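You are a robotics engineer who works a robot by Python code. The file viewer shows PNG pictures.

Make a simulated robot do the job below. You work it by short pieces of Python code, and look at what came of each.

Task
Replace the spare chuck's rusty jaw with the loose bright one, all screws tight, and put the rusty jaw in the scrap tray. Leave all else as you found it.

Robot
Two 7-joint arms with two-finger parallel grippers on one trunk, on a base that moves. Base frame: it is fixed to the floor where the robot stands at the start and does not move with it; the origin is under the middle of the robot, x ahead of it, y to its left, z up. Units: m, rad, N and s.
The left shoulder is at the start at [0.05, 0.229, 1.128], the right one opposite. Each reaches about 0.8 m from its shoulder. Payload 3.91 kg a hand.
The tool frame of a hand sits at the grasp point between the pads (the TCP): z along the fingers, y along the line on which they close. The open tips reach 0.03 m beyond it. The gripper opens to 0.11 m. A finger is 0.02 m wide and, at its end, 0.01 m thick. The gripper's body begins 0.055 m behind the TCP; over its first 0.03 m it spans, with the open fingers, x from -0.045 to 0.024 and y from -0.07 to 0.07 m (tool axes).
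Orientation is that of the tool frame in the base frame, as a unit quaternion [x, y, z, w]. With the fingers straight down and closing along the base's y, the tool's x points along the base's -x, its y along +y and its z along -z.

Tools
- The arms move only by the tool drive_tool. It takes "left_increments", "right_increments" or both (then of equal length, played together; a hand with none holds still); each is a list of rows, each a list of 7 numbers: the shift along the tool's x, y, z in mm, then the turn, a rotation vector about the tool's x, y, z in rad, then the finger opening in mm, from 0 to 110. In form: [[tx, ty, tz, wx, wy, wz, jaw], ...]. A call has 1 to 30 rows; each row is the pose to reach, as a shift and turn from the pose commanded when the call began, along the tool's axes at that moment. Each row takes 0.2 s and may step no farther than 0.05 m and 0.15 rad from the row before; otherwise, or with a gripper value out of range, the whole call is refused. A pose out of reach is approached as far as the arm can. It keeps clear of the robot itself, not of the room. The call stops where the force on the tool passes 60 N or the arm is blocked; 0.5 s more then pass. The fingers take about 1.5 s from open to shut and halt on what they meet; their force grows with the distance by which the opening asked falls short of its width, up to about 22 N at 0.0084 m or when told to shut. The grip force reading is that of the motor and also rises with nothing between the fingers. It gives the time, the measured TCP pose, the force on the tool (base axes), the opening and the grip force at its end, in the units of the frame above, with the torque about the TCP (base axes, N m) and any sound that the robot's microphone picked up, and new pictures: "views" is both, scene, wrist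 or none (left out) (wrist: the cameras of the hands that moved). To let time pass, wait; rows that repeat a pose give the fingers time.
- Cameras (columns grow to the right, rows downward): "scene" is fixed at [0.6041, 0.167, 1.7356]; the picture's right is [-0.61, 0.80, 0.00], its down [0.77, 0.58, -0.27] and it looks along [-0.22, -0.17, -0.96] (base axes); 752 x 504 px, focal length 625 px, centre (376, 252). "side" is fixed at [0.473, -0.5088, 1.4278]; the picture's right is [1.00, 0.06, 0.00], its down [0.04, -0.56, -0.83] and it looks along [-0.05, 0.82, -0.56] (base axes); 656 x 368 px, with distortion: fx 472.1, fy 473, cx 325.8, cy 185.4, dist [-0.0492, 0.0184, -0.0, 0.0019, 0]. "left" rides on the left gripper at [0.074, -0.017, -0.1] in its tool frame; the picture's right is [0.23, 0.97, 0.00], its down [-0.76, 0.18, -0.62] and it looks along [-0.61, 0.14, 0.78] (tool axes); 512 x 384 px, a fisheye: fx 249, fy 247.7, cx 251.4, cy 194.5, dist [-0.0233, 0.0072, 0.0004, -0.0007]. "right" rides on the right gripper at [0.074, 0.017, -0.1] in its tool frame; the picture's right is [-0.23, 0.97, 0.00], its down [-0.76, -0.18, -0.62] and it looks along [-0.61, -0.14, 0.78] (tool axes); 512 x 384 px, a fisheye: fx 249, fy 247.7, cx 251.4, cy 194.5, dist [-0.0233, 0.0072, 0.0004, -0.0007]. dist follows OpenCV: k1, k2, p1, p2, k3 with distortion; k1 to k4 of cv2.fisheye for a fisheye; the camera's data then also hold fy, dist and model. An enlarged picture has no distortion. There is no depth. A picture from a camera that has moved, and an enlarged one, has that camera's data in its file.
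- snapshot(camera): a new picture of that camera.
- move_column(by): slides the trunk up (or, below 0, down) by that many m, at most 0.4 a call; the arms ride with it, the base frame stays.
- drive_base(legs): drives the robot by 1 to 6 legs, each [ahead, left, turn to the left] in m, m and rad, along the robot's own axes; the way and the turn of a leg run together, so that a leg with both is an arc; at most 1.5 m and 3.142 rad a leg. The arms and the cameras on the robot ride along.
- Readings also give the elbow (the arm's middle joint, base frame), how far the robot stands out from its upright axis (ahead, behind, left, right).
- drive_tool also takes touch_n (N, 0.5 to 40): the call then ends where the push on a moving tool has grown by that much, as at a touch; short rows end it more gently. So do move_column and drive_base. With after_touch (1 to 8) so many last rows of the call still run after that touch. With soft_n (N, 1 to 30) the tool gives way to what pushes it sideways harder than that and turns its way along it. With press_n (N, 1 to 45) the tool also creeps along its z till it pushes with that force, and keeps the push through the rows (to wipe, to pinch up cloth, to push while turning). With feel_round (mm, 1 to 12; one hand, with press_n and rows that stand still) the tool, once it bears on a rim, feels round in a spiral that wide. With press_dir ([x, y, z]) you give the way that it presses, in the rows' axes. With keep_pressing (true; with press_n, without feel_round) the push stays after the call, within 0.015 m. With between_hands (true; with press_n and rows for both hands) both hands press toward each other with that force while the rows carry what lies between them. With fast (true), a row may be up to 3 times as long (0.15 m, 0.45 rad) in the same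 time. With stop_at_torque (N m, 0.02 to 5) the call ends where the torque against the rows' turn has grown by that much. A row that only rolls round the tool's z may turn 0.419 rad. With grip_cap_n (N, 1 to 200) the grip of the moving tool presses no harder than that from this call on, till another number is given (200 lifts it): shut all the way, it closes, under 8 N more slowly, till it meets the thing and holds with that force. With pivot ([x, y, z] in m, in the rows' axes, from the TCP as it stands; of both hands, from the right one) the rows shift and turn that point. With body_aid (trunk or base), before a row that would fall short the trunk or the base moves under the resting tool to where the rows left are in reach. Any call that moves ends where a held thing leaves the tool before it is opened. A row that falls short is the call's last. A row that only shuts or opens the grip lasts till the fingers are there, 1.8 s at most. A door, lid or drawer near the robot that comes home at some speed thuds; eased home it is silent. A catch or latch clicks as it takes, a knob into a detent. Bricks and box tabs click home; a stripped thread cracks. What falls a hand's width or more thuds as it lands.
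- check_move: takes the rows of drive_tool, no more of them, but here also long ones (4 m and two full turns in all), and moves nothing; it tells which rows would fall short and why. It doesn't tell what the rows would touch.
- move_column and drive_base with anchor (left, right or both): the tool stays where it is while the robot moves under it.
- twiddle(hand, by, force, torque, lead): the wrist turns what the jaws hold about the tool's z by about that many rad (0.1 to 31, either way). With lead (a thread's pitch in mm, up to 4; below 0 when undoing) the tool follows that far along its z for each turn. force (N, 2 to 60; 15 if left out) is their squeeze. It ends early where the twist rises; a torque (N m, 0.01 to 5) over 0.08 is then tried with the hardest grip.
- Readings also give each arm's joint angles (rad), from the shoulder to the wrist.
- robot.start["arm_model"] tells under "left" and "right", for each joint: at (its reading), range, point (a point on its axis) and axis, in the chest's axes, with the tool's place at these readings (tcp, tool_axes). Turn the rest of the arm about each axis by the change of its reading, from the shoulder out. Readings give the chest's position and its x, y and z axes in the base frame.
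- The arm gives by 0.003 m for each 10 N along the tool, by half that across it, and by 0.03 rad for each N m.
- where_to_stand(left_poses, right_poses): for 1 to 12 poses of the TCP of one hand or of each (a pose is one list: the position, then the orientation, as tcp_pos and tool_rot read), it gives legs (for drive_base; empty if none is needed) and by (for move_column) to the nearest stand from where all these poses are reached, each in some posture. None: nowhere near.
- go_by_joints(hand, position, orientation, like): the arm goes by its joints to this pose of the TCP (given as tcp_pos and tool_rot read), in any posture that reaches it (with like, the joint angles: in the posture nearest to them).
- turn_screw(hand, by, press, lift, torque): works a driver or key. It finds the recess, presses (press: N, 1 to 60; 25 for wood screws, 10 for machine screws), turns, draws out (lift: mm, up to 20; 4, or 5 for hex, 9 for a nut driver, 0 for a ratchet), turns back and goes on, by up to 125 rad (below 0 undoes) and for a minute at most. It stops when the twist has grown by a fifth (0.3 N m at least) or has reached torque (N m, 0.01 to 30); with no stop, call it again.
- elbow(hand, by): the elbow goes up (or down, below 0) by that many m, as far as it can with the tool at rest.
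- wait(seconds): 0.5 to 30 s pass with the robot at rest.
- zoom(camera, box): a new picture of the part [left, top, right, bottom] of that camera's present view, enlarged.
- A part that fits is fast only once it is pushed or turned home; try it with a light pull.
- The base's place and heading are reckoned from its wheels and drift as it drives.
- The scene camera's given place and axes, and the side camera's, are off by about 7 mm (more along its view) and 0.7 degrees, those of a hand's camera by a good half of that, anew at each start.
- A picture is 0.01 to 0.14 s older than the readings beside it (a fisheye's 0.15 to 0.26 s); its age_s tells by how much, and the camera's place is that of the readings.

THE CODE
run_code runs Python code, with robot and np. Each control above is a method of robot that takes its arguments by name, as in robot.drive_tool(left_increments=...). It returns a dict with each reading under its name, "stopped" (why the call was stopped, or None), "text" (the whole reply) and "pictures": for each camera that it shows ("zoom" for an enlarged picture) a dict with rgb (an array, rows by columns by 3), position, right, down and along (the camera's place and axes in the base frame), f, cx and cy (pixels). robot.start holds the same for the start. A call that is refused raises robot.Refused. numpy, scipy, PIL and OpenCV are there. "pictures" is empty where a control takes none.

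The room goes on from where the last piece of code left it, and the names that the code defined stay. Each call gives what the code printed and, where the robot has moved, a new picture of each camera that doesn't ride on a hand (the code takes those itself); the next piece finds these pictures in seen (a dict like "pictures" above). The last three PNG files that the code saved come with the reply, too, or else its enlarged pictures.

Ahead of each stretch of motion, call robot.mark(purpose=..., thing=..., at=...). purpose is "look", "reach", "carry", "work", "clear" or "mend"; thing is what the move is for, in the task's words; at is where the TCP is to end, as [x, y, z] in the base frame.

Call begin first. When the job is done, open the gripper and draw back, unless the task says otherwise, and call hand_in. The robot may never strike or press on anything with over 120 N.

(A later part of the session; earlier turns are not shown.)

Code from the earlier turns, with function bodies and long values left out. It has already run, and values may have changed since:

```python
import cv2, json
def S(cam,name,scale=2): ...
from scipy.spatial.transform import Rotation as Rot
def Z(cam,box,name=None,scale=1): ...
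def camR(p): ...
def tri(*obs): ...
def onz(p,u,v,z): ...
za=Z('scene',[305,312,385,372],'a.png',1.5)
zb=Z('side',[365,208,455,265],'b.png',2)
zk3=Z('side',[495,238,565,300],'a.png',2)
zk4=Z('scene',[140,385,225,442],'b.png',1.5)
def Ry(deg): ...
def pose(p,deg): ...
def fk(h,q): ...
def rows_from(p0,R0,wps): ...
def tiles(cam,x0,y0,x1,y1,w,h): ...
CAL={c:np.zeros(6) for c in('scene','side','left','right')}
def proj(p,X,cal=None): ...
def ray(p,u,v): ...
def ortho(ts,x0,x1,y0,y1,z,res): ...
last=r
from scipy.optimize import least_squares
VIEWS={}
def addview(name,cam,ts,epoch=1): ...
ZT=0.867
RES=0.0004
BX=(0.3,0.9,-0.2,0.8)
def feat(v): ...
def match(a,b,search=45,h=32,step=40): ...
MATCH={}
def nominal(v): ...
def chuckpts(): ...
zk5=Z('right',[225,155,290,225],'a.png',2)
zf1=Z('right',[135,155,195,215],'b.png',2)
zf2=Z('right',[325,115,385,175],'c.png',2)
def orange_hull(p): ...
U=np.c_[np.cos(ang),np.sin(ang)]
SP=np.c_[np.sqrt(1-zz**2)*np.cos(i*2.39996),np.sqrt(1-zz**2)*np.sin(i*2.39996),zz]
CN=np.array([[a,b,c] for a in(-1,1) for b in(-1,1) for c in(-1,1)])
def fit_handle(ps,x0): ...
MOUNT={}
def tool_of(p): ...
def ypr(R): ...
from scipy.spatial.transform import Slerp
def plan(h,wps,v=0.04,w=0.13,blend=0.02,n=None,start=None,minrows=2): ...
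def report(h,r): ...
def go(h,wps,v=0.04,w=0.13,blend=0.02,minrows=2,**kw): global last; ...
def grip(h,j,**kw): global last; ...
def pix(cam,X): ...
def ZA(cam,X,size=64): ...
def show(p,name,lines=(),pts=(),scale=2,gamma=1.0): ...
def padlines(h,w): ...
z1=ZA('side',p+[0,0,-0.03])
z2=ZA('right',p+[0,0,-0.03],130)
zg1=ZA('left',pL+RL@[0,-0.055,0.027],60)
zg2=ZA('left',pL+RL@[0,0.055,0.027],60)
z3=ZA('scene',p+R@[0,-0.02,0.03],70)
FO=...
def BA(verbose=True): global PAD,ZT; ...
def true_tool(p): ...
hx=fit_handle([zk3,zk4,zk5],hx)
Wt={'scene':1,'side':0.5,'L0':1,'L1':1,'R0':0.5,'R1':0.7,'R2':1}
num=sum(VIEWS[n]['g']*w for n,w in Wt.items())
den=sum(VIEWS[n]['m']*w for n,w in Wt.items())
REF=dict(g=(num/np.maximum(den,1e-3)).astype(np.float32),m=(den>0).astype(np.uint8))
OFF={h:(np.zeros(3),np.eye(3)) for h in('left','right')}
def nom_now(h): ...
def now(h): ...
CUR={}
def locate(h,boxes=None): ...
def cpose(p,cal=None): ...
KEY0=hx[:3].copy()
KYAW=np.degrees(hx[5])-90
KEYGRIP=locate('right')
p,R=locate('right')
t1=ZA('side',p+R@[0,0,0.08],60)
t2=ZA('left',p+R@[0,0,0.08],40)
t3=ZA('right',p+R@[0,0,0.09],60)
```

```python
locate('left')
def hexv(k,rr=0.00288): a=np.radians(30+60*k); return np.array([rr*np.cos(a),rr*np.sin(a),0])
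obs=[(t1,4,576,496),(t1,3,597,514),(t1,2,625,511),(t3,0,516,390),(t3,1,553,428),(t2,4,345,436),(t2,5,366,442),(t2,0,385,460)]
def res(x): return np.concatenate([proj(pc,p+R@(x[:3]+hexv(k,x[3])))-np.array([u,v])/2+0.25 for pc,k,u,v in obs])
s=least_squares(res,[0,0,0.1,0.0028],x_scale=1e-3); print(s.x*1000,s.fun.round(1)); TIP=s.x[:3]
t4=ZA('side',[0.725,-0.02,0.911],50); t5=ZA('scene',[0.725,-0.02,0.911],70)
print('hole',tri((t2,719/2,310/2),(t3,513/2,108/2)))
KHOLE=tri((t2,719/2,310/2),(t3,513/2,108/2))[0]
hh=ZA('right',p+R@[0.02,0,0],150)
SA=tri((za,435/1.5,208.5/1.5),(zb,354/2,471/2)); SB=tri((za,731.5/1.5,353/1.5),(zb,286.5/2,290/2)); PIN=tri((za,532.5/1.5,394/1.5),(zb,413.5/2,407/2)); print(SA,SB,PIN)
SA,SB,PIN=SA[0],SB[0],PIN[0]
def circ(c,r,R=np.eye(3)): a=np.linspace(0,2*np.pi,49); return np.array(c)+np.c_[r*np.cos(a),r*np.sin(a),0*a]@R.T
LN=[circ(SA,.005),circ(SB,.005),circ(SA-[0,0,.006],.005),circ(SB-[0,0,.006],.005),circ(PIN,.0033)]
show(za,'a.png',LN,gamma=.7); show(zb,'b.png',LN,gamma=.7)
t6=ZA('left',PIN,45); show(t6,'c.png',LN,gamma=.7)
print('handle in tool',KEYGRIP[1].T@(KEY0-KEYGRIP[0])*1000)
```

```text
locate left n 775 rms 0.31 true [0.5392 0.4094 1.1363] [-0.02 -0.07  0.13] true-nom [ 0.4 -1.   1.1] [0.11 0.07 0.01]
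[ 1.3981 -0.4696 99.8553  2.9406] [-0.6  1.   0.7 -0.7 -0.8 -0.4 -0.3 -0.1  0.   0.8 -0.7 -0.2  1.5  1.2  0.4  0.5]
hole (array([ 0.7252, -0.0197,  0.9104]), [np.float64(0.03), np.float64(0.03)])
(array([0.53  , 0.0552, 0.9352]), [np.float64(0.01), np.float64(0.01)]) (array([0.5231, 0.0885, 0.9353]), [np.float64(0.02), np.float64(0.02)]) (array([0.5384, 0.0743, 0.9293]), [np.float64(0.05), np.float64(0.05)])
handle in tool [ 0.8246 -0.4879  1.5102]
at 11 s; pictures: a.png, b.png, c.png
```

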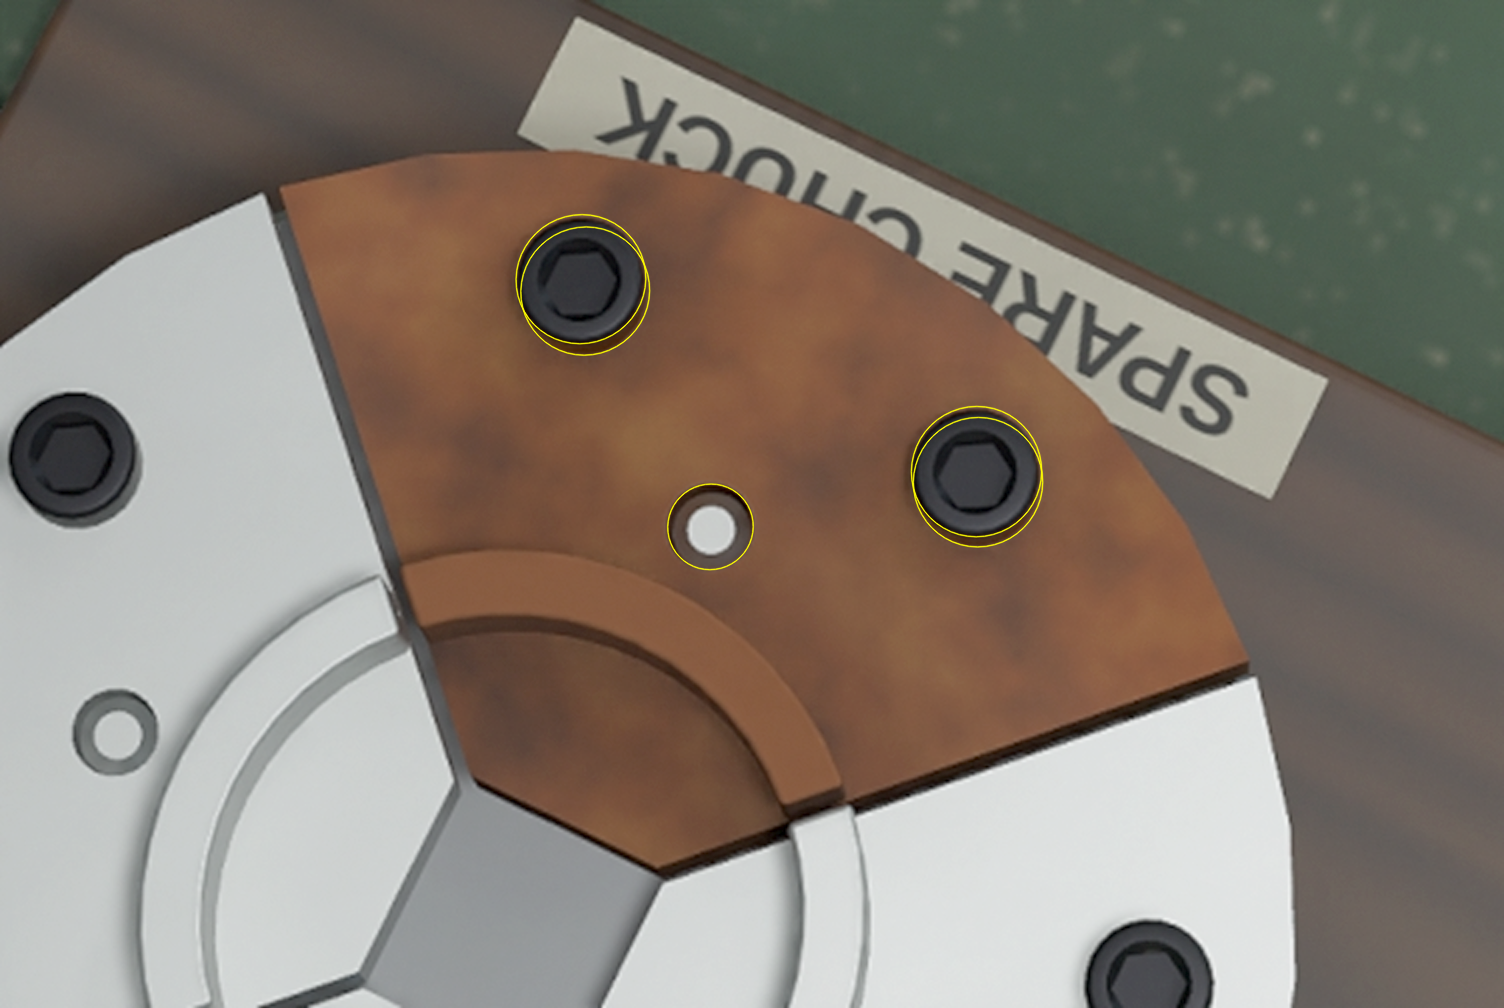

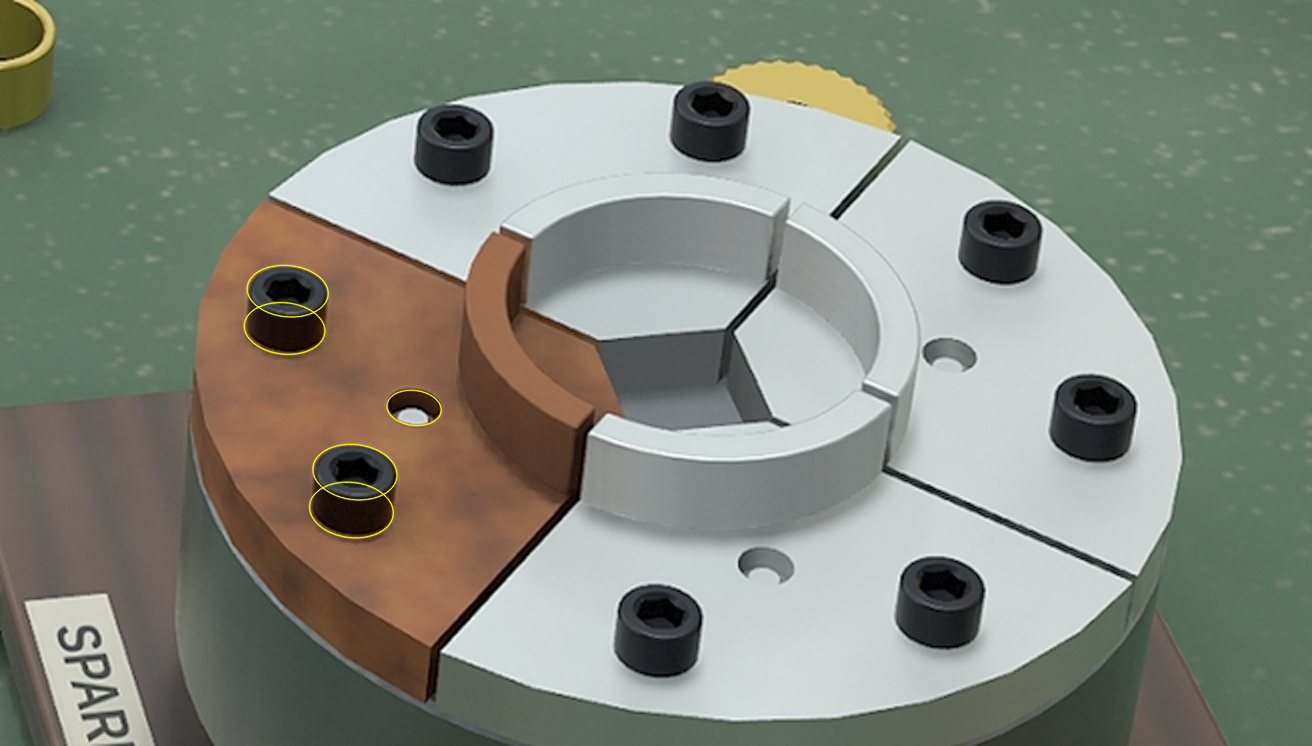

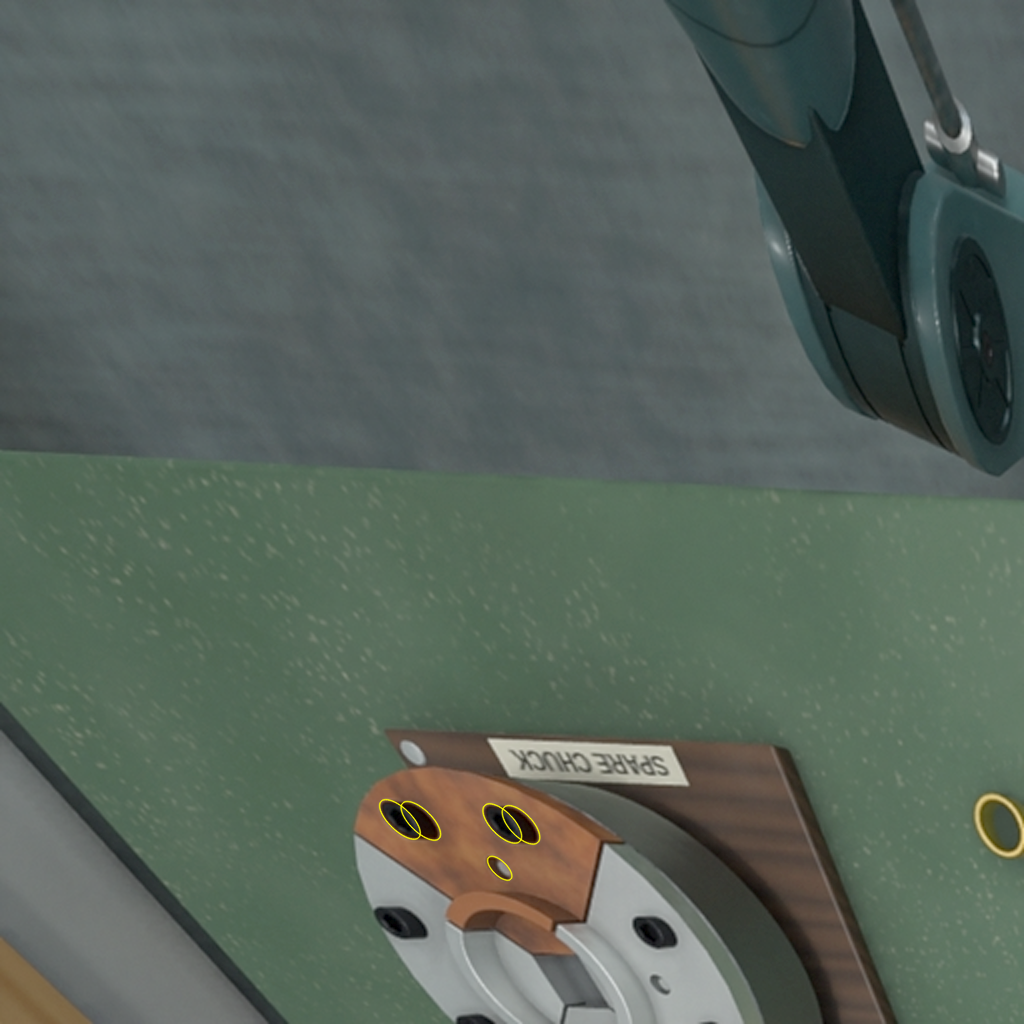

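```python
Rk=Ry(-78.4)
def keyat(X,R=None): R=Rk if R is None else R; return (np.array(X)-R@TIP,R,0)
go('right',[keyat(SA+[0.012,-0.005,0.024]),keyat(SA+[0,0,0.005])],v=0.03,blend=0.01)
p,R=locate('right'); print('tip-screw',(p+R@TIP-SA)*1000)
def keyview(Sx):
    p,R=now('right'); L=[circ(Sx,.005),np.array([p+R@(TIP+hexv(k)) for k in range(7)])]
    a=ZA('side',Sx,50); show(a,'a.png',L,gamma=.7,scale=1.5)
    b=ZA('left',Sx,25); show(b,'b.png',L,gamma=.7,scale=1.5)
    c=ZA('right',Sx,50); show(c,'c.png',L,gamma=.7,scale=1.5)
    return a,b,c
kv=keyview(SA)
```

```text
right t 12.4 stop stopped in row 6 (right hand): the held thing left the tool; the commanded pose is now the measured one | pos [0.6231 0.0185 1.0608] rpy [  0.05  -0.12 -78.8 ] F [0.1, 0.2, -0.1] T [0.0, 0.0, -0.04] w 0.0 gf 16.8 q [1.794, 0.559, -1.744, 1.621, -1.386, 1.508, -0.724]
    ["right joints allow a turn about the tool's z of: [4.014, -2.269]", 'stopped in row 6 (right hand): the held thing left the tool; the commanded pose is now the measured one']
locate right n 298 rms 0.5 true [0.623  0.0192 1.0611] [  0.13  -0.12 -78.86] true-nom [-1.1 -1.   0.3] [-0.09 -0.06 -0.12]
tip-screw [ 92.5987 -34.8876  26.0108]
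at 13 s; pictures: scene, side, a.png, b.png, c.png
```

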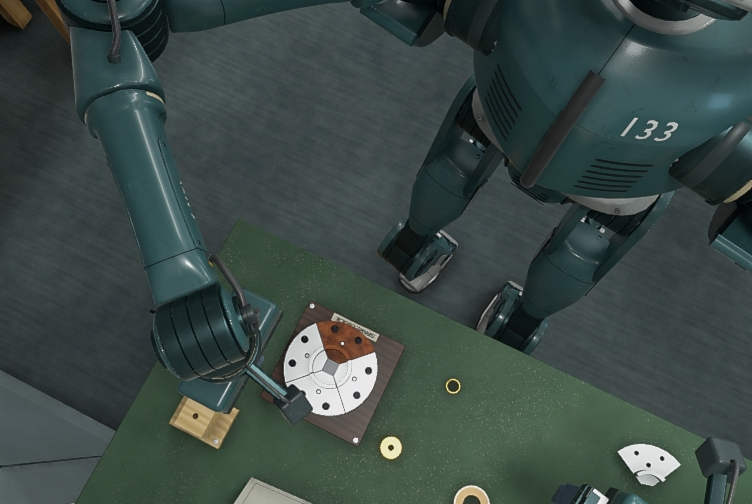

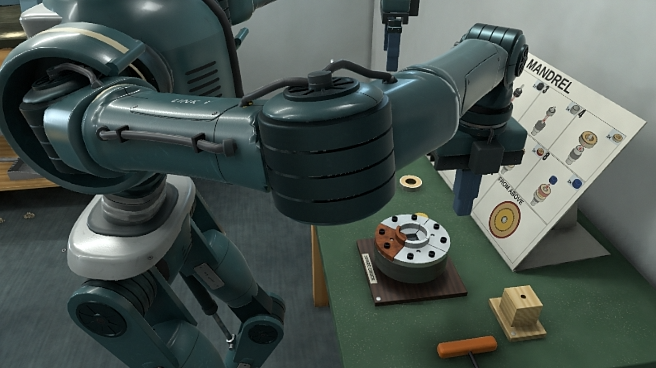

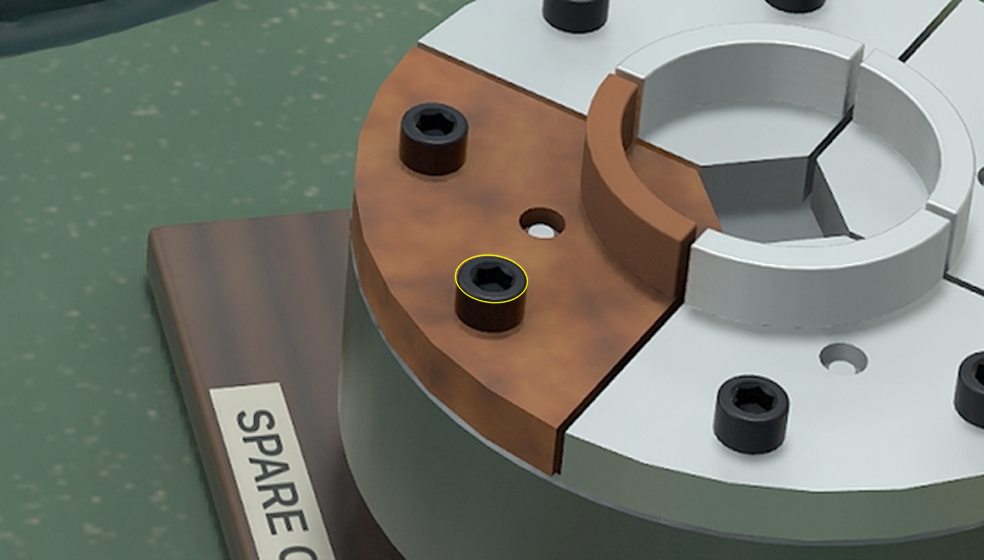

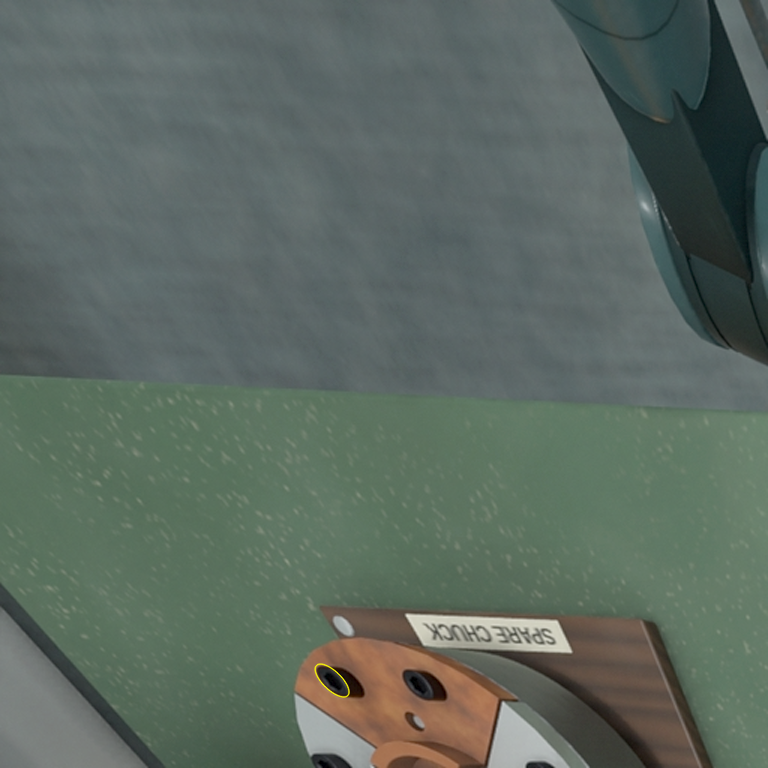

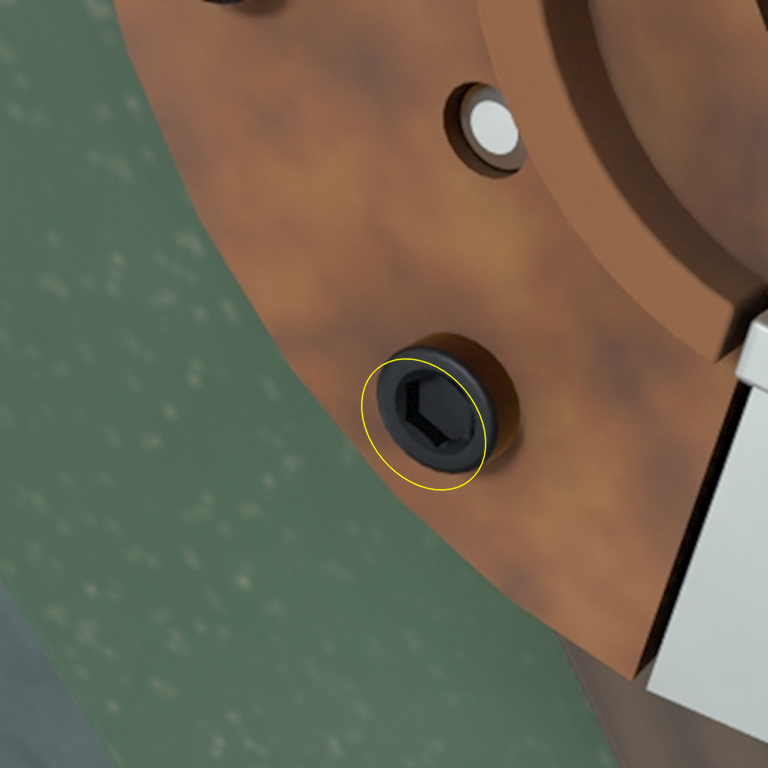

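```python
print(last['text'])
print(np.array(plan('right',[keyat(SA+[0.012,-0.005,0.024]),keyat(SA+[0,0,0.005])],v=0.03,blend=0.01,start=(np.array([0.7251,-0.0216,1.0629]),Ry(-78.8)))))
p,R=locate('right')
d1=Z('side',[425,320,510,368],'a.png',2)
r3=S('right','b.png')
d2=ZA('right',[0.64,-0.12,0.87],130); show(d2,'c.png',gamma=.7)
```

```text
clock: 12.4
left_tcp_pos: [0.5392, 0.4115, 1.1352]
left_tool_rot: [-0.002, 1.0, -0.001, 0.0]
left_ft_force: [0.8, 0.2, -0.4]
left_ft_torque: [-0.02, -0.01, 0.01]
left_grip_width: 0.1102
left_finger_force: 0.0
left_joint angles: [1.642, 1.03, -1.264, 1.96, -1.389, 1.895, -2.175]
left_elbow: [0.3623, 0.6293, 1.2265]
right_tcp_pos: [0.6237, 0.021, 1.06]
right_tool_rot: [0.634, 0.774, 0.001, 0.0]
right_ft_force: [0.1, 0.2, -0.1]
right_ft_torque: [0.0, 0.0, -0.04]
right_grip_width: 0.0
right_finger_force: 16.8
right_joint angles: [1.794, 0.559, -1.744, 1.621, -1.386, 1.508, -0.724]
right_elbow: [0.4561, -0.2314, 1.2656]
right joints allow a turn about the tool's z of: [4.014, -2.269]
trunk travel left (down, up): [-0.428, 0.075]
robot x, y, heading: [0.1408, 0.149, 0.007]
stands out: [0.545, 0.295, 0.553, 0.442]
chest position: [0.1377, 0.1467, 1.2066]
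chest axes: [[1.0, 0.002, 0.0002], [-0.002, 1.0, 0.0], [-0.0002, 0.0, 1.0]]
stopped in row 6 (right hand): the held thing left the tool; the commanded pose is now the measured one
[[   3.6549   -5.771     0.1346    0.        0.       -0.0002    0.    ]
 [  14.6194  -23.0839    0.5384    0.        0.       -0.001     0.    ]
 [  29.2389  -46.1677    1.0769    0.        0.       -0.0019    0.    ]
 [  43.8583  -69.2516    1.6153    0.        0.       -0.0029    0.    ]
 [  58.4778  -92.3355    2.1537    0.        0.       -0.0039    0.    ]
 [  73.0972 -115.4194    2.6921    0.        0.       -0.0049    0.    ]
 [  87.7163 -138.5026    3.232     0.        0.       -0.0059    0.    ]
 [ 101.8503 -160.7603    5.5426    0.        0.       -0.0067    0.    ]
 [ 109.6803 -172.7384   17.3911    0.        0.       -0.007     0.    ]
 [ 111.8759 -176.0257   22.8538    0.        0.       -0.007     0.    ]]
locate right n 304 rms 0.42 true [0.6233 0.0191 1.0611] [  0.1   -0.11 -78.87] true-nom [-1.  -1.   0.3] [-0.1  -0.06 -0.13]
at 13 s; pictures: a.png, b.png, c.png
```

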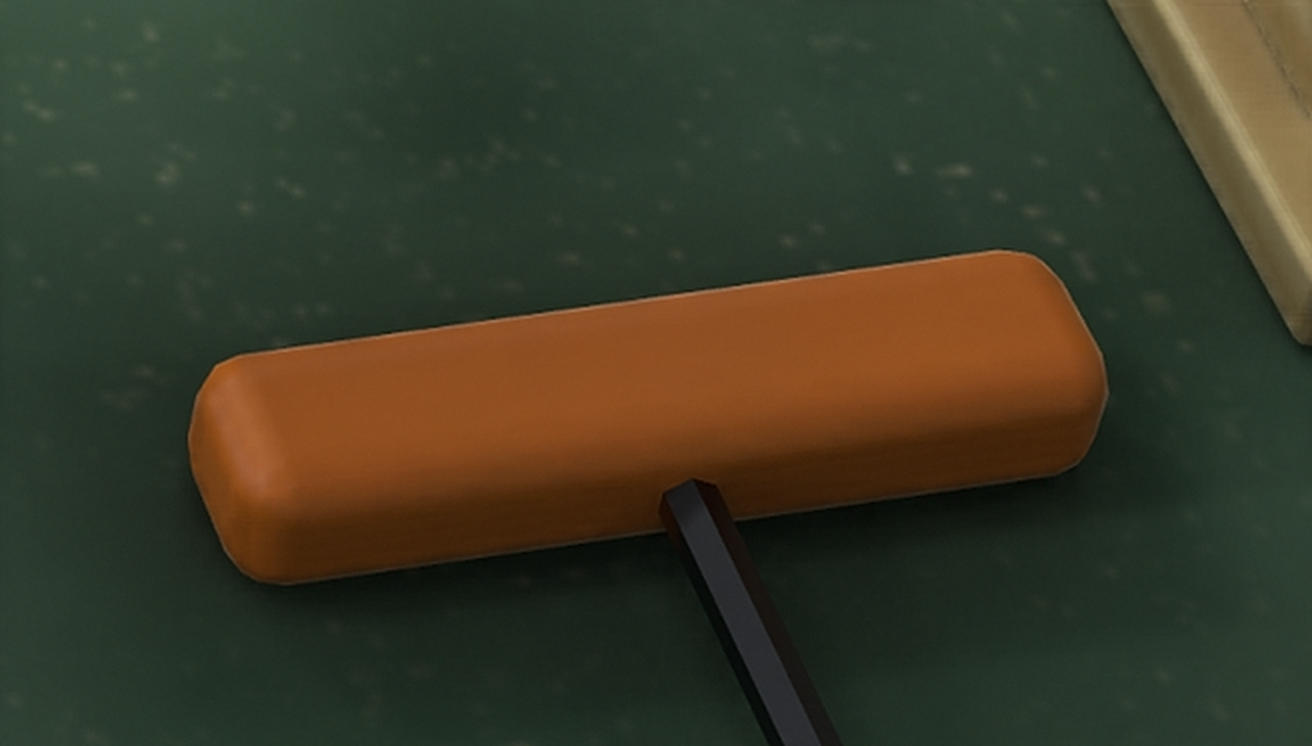

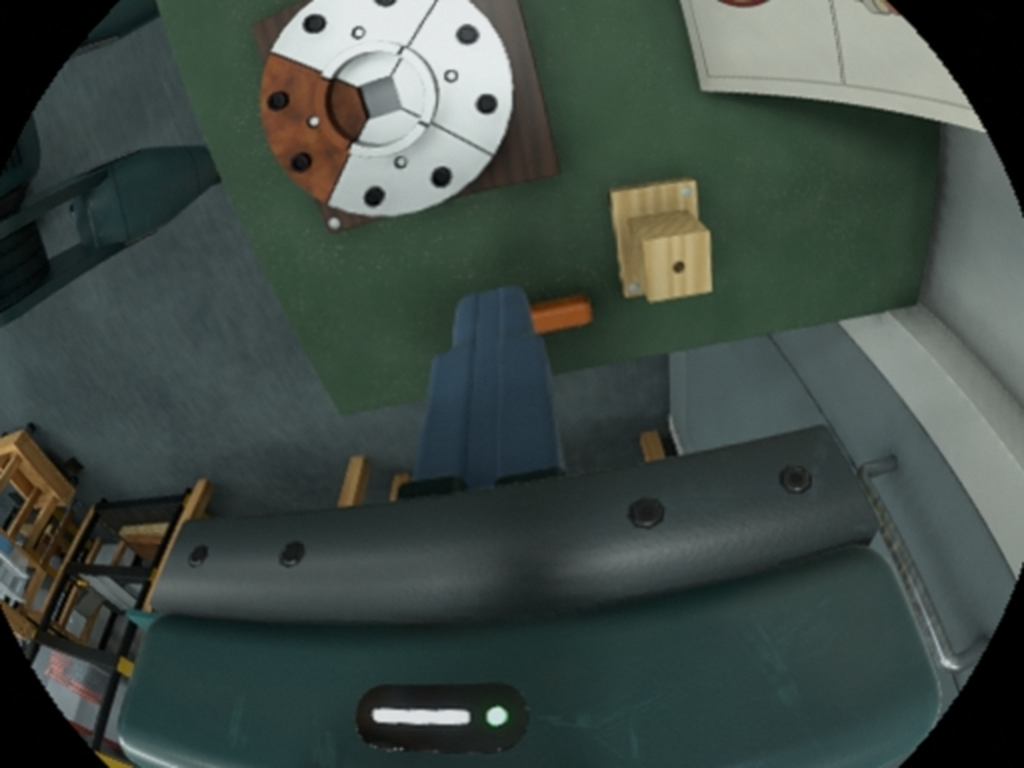

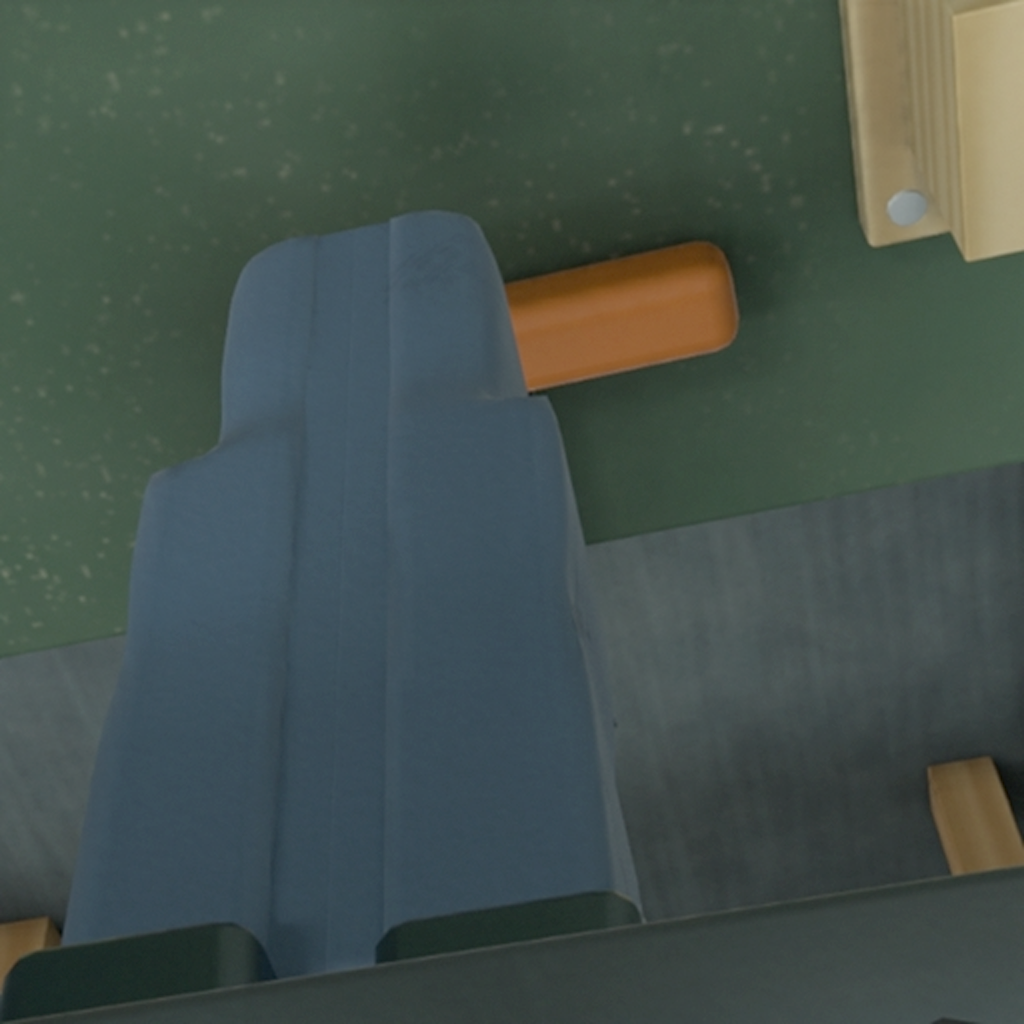

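```python
HD=hx[6:10].copy()
def fit_handle6(ps,x0,zprior=None):
    Hs=[(orange_hull(p)@U.T).max(0)+0.3 for p in ps]; R0=x0[1]
    def res(x):
        R=Rot.from_rotvec(x[3:]).as_matrix()@R0; P=((CN*(HD[:3]-HD[3]))[:,None]+SP*HD[3]).reshape(-1,3)@R.T+x[:3]
        r=[(proj(p,P)@U.T).max(0)-h for p,h in zip(ps,Hs)]
        if zprior is not None: r.append([(P[:,2].min()-zprior)/0.00003])
        return np.concatenate(r)
    s=least_squares(res,np.r_[x0[0],0,0,0],x_scale=1e-3); print('rms px',s.fun.std().round(2)); return s.x[:3],Rot.from_rotvec(s.x[3:]).as_matrix()@R0
d1b=Z('side',[425,320,510,368])
R0=np.array([[0,0,1.],[0.98,0.2,0],[-0.2,0.98,0]]).T; R0=Rot.from_matrix(R0).as_matrix()
for pic,zp in((d1,None),(d1b,None),(d1b,ZT)):
    c,Rh=fit_handle6([pic],([0.655,-0.09,0.869],R0),zp); print(c,'handle axis',Rh[:,1],'shaft',-Rh[:,2])
print('shaft pts',onz(d1b,690/2,505/2,c[2]),onz(d1b,832/2,745/2,c[2]-0.001))
print('right edge',onz(d2,590/2,544/2,ZT),onz(d2,1020/2,464/2,ZT))
KL=c.copy(); KLyaw=np.degrees(np.arctan2(Rh[1,1],Rh[0,1])); print(KLyaw)
sh=np.array([np.sin(np.radians(KLyaw)),-np.cos(np.radians(KLyaw)),0])
G=KL+sh*0.023; G[2]=ZT+0.0315; Rg=Ry(KLyaw-90)
def Rhor(deg,pitch=0):
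    a=np.radians(deg); z=np.array([np.cos(a),np.sin(a),0]); x=np.array([0,0,1.]); return np.stack([x,np.cross(z,x),z],1)
p,R=now('right')
for a in(11.6,20,30,40):
    Rp=Rhor(a); P=np.array([KHOLE[0],KHOLE[1],0.9465])-Rp[:,2]*0.024
    W=[(G+[0,0,0.05],Rg,25),(G,Rg,25),(G+[0,0,0.11],Rg,0),(P+[0,0,0.06],Rp,0),(P,Rp,0),(P-Rp[:,2]*0.03,Rp,25),(P-Rp[:,2]*0.03+[0,0,0.08],Rp,25),(KEY0+[0,0,0.06],Ry(a-90),40),(KEY0,Ry(a-90),40)]
    print(a,robot.check_move(right_increments=rows_from(p,R,W))['text'],np.degrees(Rot.from_matrix(Rg.T@Rp).magnitude()))
```

```text
rms px 0.35
[ 0.6412 -0.0781  0.867 ] handle axis [0.9768 0.2142 0.0052] shaft [ 0.2142 -0.9768 -0.0075]
rms px 0.33
[ 0.6412 -0.078   0.8669] handle axis [0.9768 0.2142 0.0054] shaft [ 0.2142 -0.9768 -0.0058]
rms px 0.35
[ 0.6407 -0.0794  0.8688] handle axis [ 0.9752  0.2212 -0.0049] shaft [ 0.2211 -0.9752 -0.0039]
shaft pts [ 0.6429 -0.0892  0.8688] [ 0.651  -0.1127  0.8678]
right edge [ 0.6591 -0.134   0.8606] [ 0.7444 -0.1171  0.8606]
12.777491537808968
11.6 every row is in reach 120.68213768559328
20 every row is in reach 115.92144907767705
30 every row is in reach 110.60714325872883
40 every row is in reach 105.74023134529598
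at 13 s; pictures: scene, side, 267_zoom.png
```

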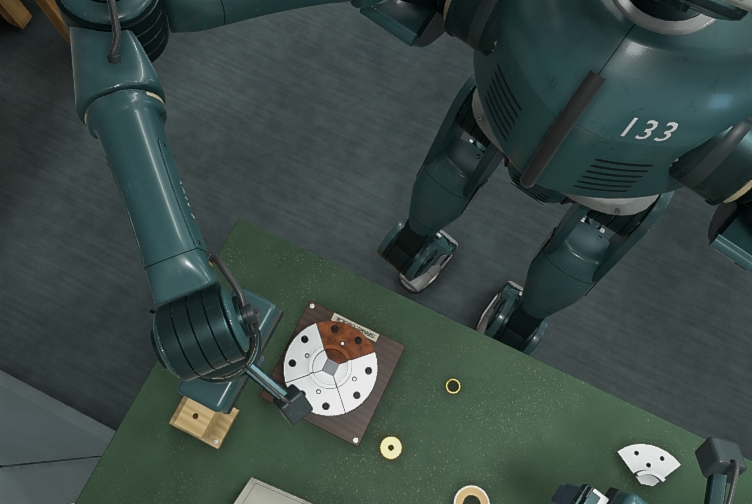

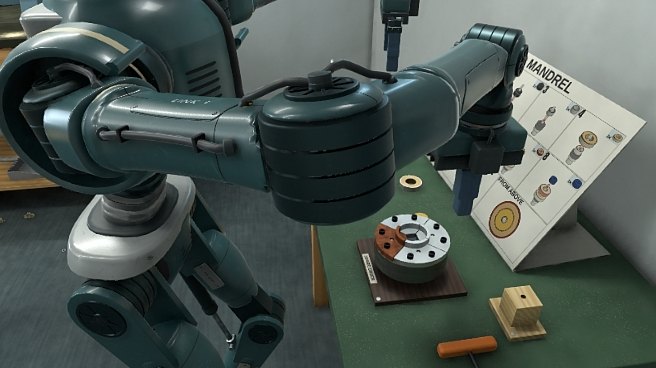

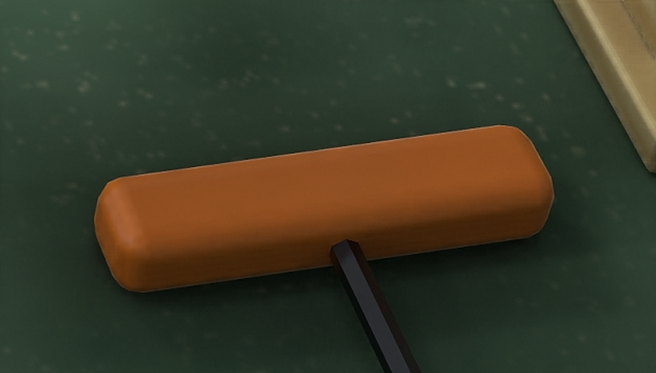

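```python
robot.mark(purpose='mend',thing='dropped T-handle hex key',at=list(map(float,G)))
go('right',[(G+[0,0,0.07],Rg,24),(G+[0,0,0.03],Rg,24)],v=0.035)
p,R=locate('right')
d3=ZA('right',KL,140); 
c,Rh=fit_handle6([d1b,d3],([0.641,-0.079,0.869],R0)); print(c,'handle axis',Rh[:,1],'shaft',-Rh[:,2])
show(d3,'a.png',[np.array([c,c-Rh[:,2]*0.098])],gamma=.7)
```

```text
right t 15.7 stop None | pos [ 0.6469 -0.1027  0.921 ] rpy [ -0.27  -0.08 -77.1 ] F [1.2, 0.0, 1.0] T [-0.01, 0.0, 0.0] w 0.0229 gf 0.0 q [1.567, 0.766, -1.871, 1.522, -1.557, 1.269, -1.042]
    ["right joints allow a turn about the tool's z of: [4.014, -1.92]"]
locate right n 140 rms 0.57 true [ 0.6458 -0.1016  0.9216] [ -0.08  -0.   -77.1 ] true-nom [-2.1  0.1  0.9] [ 0.09  0.02 -0.13]
rms px 0.46
[ 0.6407 -0.0795  0.8688] handle axis [ 0.9757  0.2189 -0.0017] shaft [ 0.2189 -0.9757 -0.012 ]
at 16 s; pictures: scene, side, a.png
```

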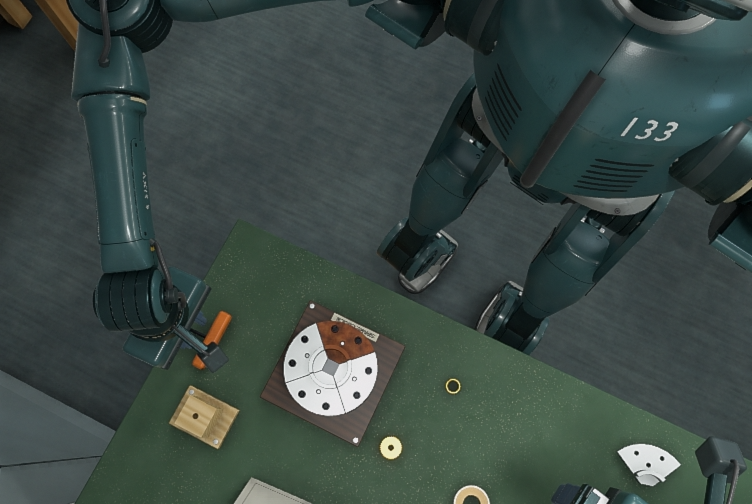

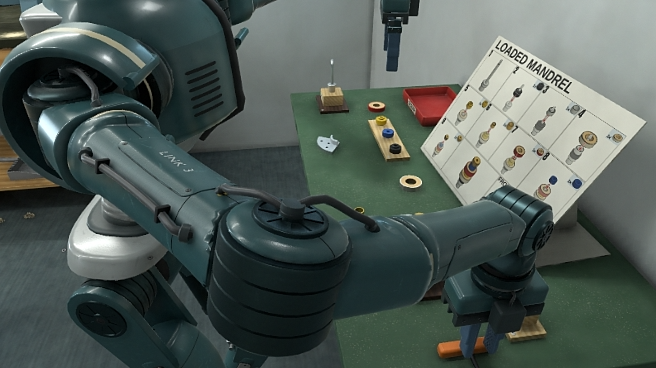

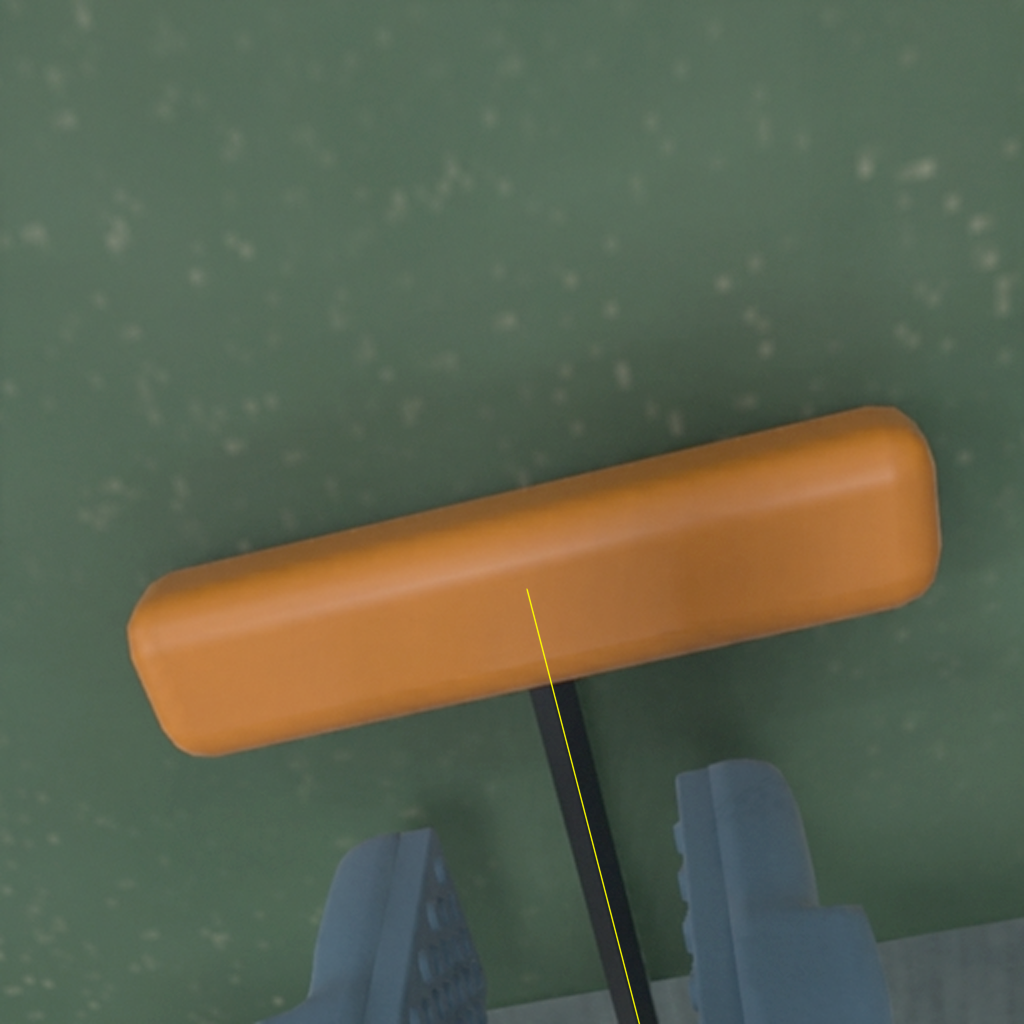

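```python
KL=c.copy(); KLyaw=np.degrees(np.arctan2(Rh[1,1],Rh[0,1])); sh=np.array([np.sin(np.radians(KLyaw)),-np.cos(np.radians(KLyaw)),0])
G=KL+sh*0.0225; G[2]=ZT+0.0318; Rg=Ry(KLyaw-90)
go('right',[(G,Rg,16)],v=0.015)
grip('right',0)
p,R=locate('right')
HC=R.T@(KL-p); TP2=R.T@(KL+sh*0.0984-p); print('handle, tip in tool',HC*1000,TP2*1000)
Rp=Rhor(25); Pp=KHOLE+[0,0,0.008]-Rp@TP2
sl=Slerp([0,1],Rot.from_matrix([Rg,Rp]))
W=[(p+[0,0,0.04],R,0),(np.array([0.665,-0.08,0.99]),sl(0.45).as_matrix(),0),(Pp+[0,0,0.018],Rp,0),(Pp,Rp,0)]
rows=np.array(plan('right',W,v=0.03))
for rw in rows:
    q=p+R@rw[:3]/1000; Q=R@Rot.from_rotvec(rw[3:6]).as_matrix()
    body=np.array([[x,y,z] for x in(-.045,.024) for y in(-.07,.07) for z in(-.055,-.12)])@Q.T+q
    print(q,'tip',q+Q@TP2,'body low',body[body[:,2].argmin()])
```

```text
right t 16.9 stop None | pos [ 0.6463 -0.0998  0.8938] rpy [  0.03   0.08 -77.55] F [0.3, 0.5, -0.5] T [0.03, 0.05, -0.06] w 0.0167 gf 0.0 q [1.51, 0.744, -1.881, 1.484, -1.583, 1.216, -1.038]
    ["right joints allow a turn about the tool's z of: [4.014, -1.92]"]
right t 17.7 stop None | pos [ 0.6463 -0.0999  0.8938] rpy [  0.03   0.08 -77.57] F [0.1, -0.8, 0.6] T [-0.04, 0.0, 0.01] w 0.0042 gf 21.9 q [1.51, 0.745, -1.881, 1.484, -1.583, 1.216, -1.038]
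    ["right joints allow a turn about the tool's z of: [4.014, -1.92]"]
locate right n 107 rms 0.66 true [ 0.6471 -0.1011  0.8931] [ -0.11   0.07 -77.68] true-nom [-1.3 -1.1  0.2] [-0.05  0.   -0.24]
handle, tip in tool [22.4823 -1.5906 24.3309] [-75.916   -1.0319  24.2146]
[ 0.6472 -0.1011  0.9   ] tip [ 0.6623 -0.1755  0.8756] body low [ 0.7252 -0.1303  0.9548]
[ 0.6474 -0.1008  0.9191] tip [ 0.6621 -0.175   0.894 ] body low [ 0.588  -0.1599  0.9732]
[ 0.6488 -0.0991  0.9363] tip [ 0.6615 -0.1725  0.9077] body low [ 0.5859 -0.1587  0.9857]
[ 0.6511 -0.0964  0.9457] tip [ 0.6608 -0.1677  0.9114] body low [ 0.5826 -0.156   0.9871]
[ 0.6536 -0.0935  0.9537] tip [ 0.6605 -0.1618  0.9132] body low [ 0.5796 -0.1519  0.9862]
[ 0.6561 -0.0905  0.9616] tip [ 0.6607 -0.1551  0.9152] body low [ 0.577  -0.1466  0.9852]
[ 0.6586 -0.0876  0.9696] tip [ 0.6615 -0.1478  0.9174] body low [ 0.575  -0.1401  0.9842]
[ 0.6611 -0.0846  0.9775] tip [ 0.6628 -0.1398  0.92  ] body low [ 0.5738 -0.1325  0.9834]
[ 0.6637 -0.0815  0.985 ] tip [ 0.6648 -0.1311  0.9227] body low [ 0.5734 -0.1237  0.9825]
[ 0.6671 -0.0773  0.9904] tip [ 0.6681 -0.121   0.9238] body low [ 0.5745 -0.113   0.98  ]
[ 0.6713 -0.072   0.9936] tip [ 0.6728 -0.1093  0.9232] body low [ 0.5773 -0.1002  0.9759]
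[ 0.6757 -0.0664  0.9962] tip [ 0.6783 -0.0971  0.9227] body low [ 0.581  -0.0865  0.9718]
[ 0.68   -0.0609  0.9987] tip [ 0.6843 -0.0847  0.9228] body low [ 0.5857 -0.0721  0.9685]
[ 0.6844 -0.0553  1.0013] tip [ 0.6909 -0.0723  0.9237] body low [ 0.5911 -0.0573  0.9661]
[ 0.6888 -0.0497  1.0038] tip [ 0.6981 -0.0598  0.9253] body low [ 0.5974 -0.0421  0.9646]
[ 0.6932 -0.0441  1.0063] tip [ 0.7056 -0.0476  0.9277] body low [ 0.6045 -0.0268  0.9642]
[ 0.6976 -0.0385  1.0087] tip [ 0.7136 -0.0356  0.9307] body low [ 0.6123 -0.0115  0.9646]
[ 0.7014 -0.0336  1.0074] tip [ 0.7209 -0.0254  0.9305] body low [0.6197 0.0018 0.9624]
[ 0.7032 -0.0314  0.9986] tip [ 0.7243 -0.0207  0.9224] body low [0.6234 0.0079 0.9535]
[ 0.7036 -0.0308  0.9944] tip [ 0.7252 -0.0197  0.9184] body low [0.6242 0.0094 0.9494]
at 18 s; pictures: scene, side, 308_zoom.png, 309_zoom.png, 310_zoom.png
```

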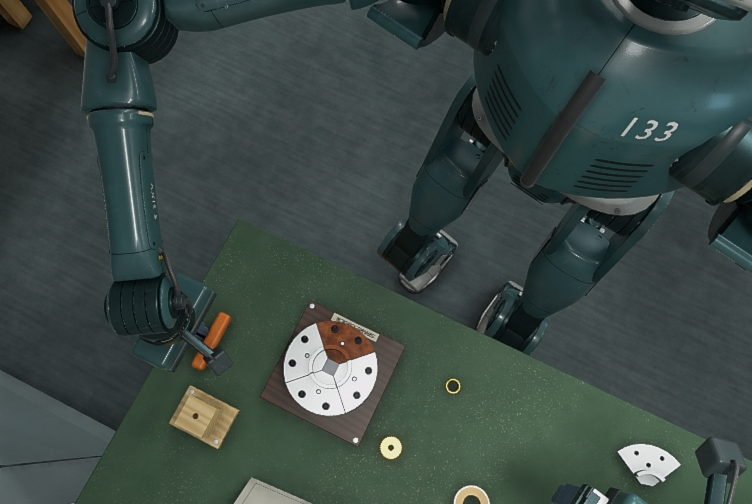

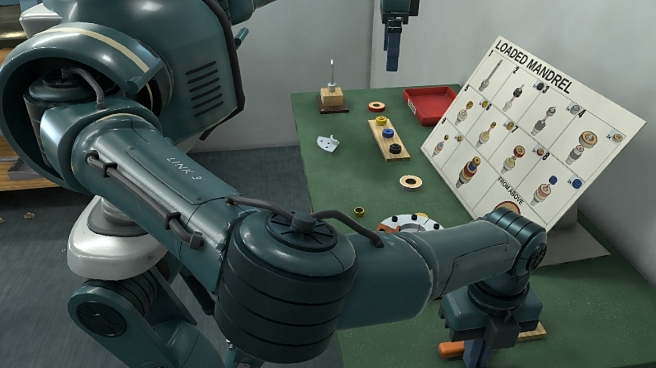

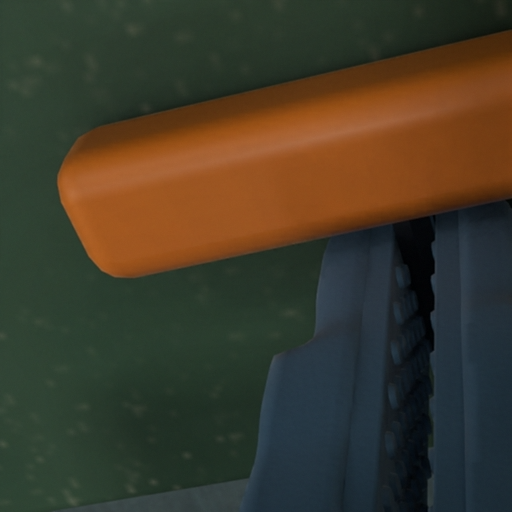

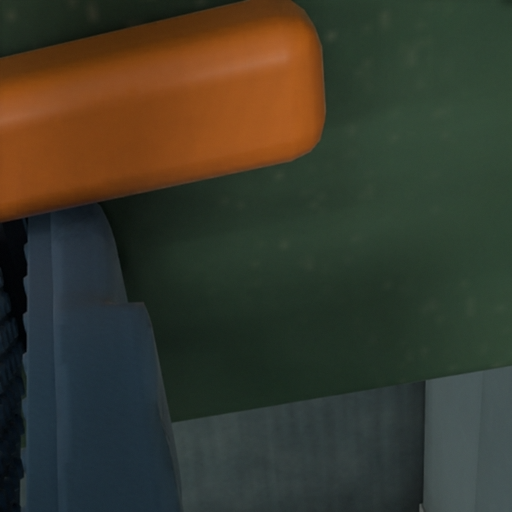

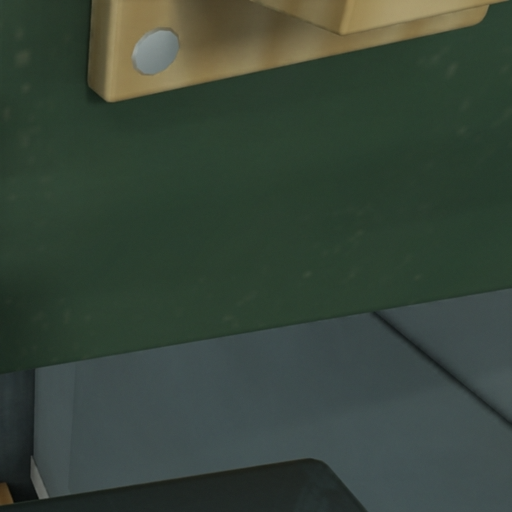

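```python
robot.mark(purpose='mend',thing='T-handle hex key (stand it up in its holder to grip it anew)',at=list(map(float,Pp-[0,0,0.047])))
p,R=go('right',W,v=0.03)
L=[circ(KHOLE,0.0036),np.array([p+R@HC,p+R@TP2])]
e1=ZA('side',KHOLE+[0,0,0.03],70); show(e1,'a.png',L,gamma=.7)
e2=ZA('left',KHOLE+[0,0,0.03],40); show(e2,'b.png',L,gamma=.7)
e3=ZA('scene',KHOLE+[0,0,0.03],70); show(e3,'c.png',L,gamma=.7,scale=1.5)
```

```text
right t 22.0 stop None | pos [ 0.7004 -0.0294  0.9944] rpy [-60.55  89.92 144.12] F [0.6, 0.6, -0.4] T [0.02, 0.03, -0.03] w 0.0042 gf 22.3 q [0.209, 0.559, -0.41, 1.824, -2.806, 0.201, 0.267]
    ["right joints allow a turn about the tool's z of: [2.618, -3.316]"]
at 22 s; pictures: scene, side, a.png, b.png, c.png
```

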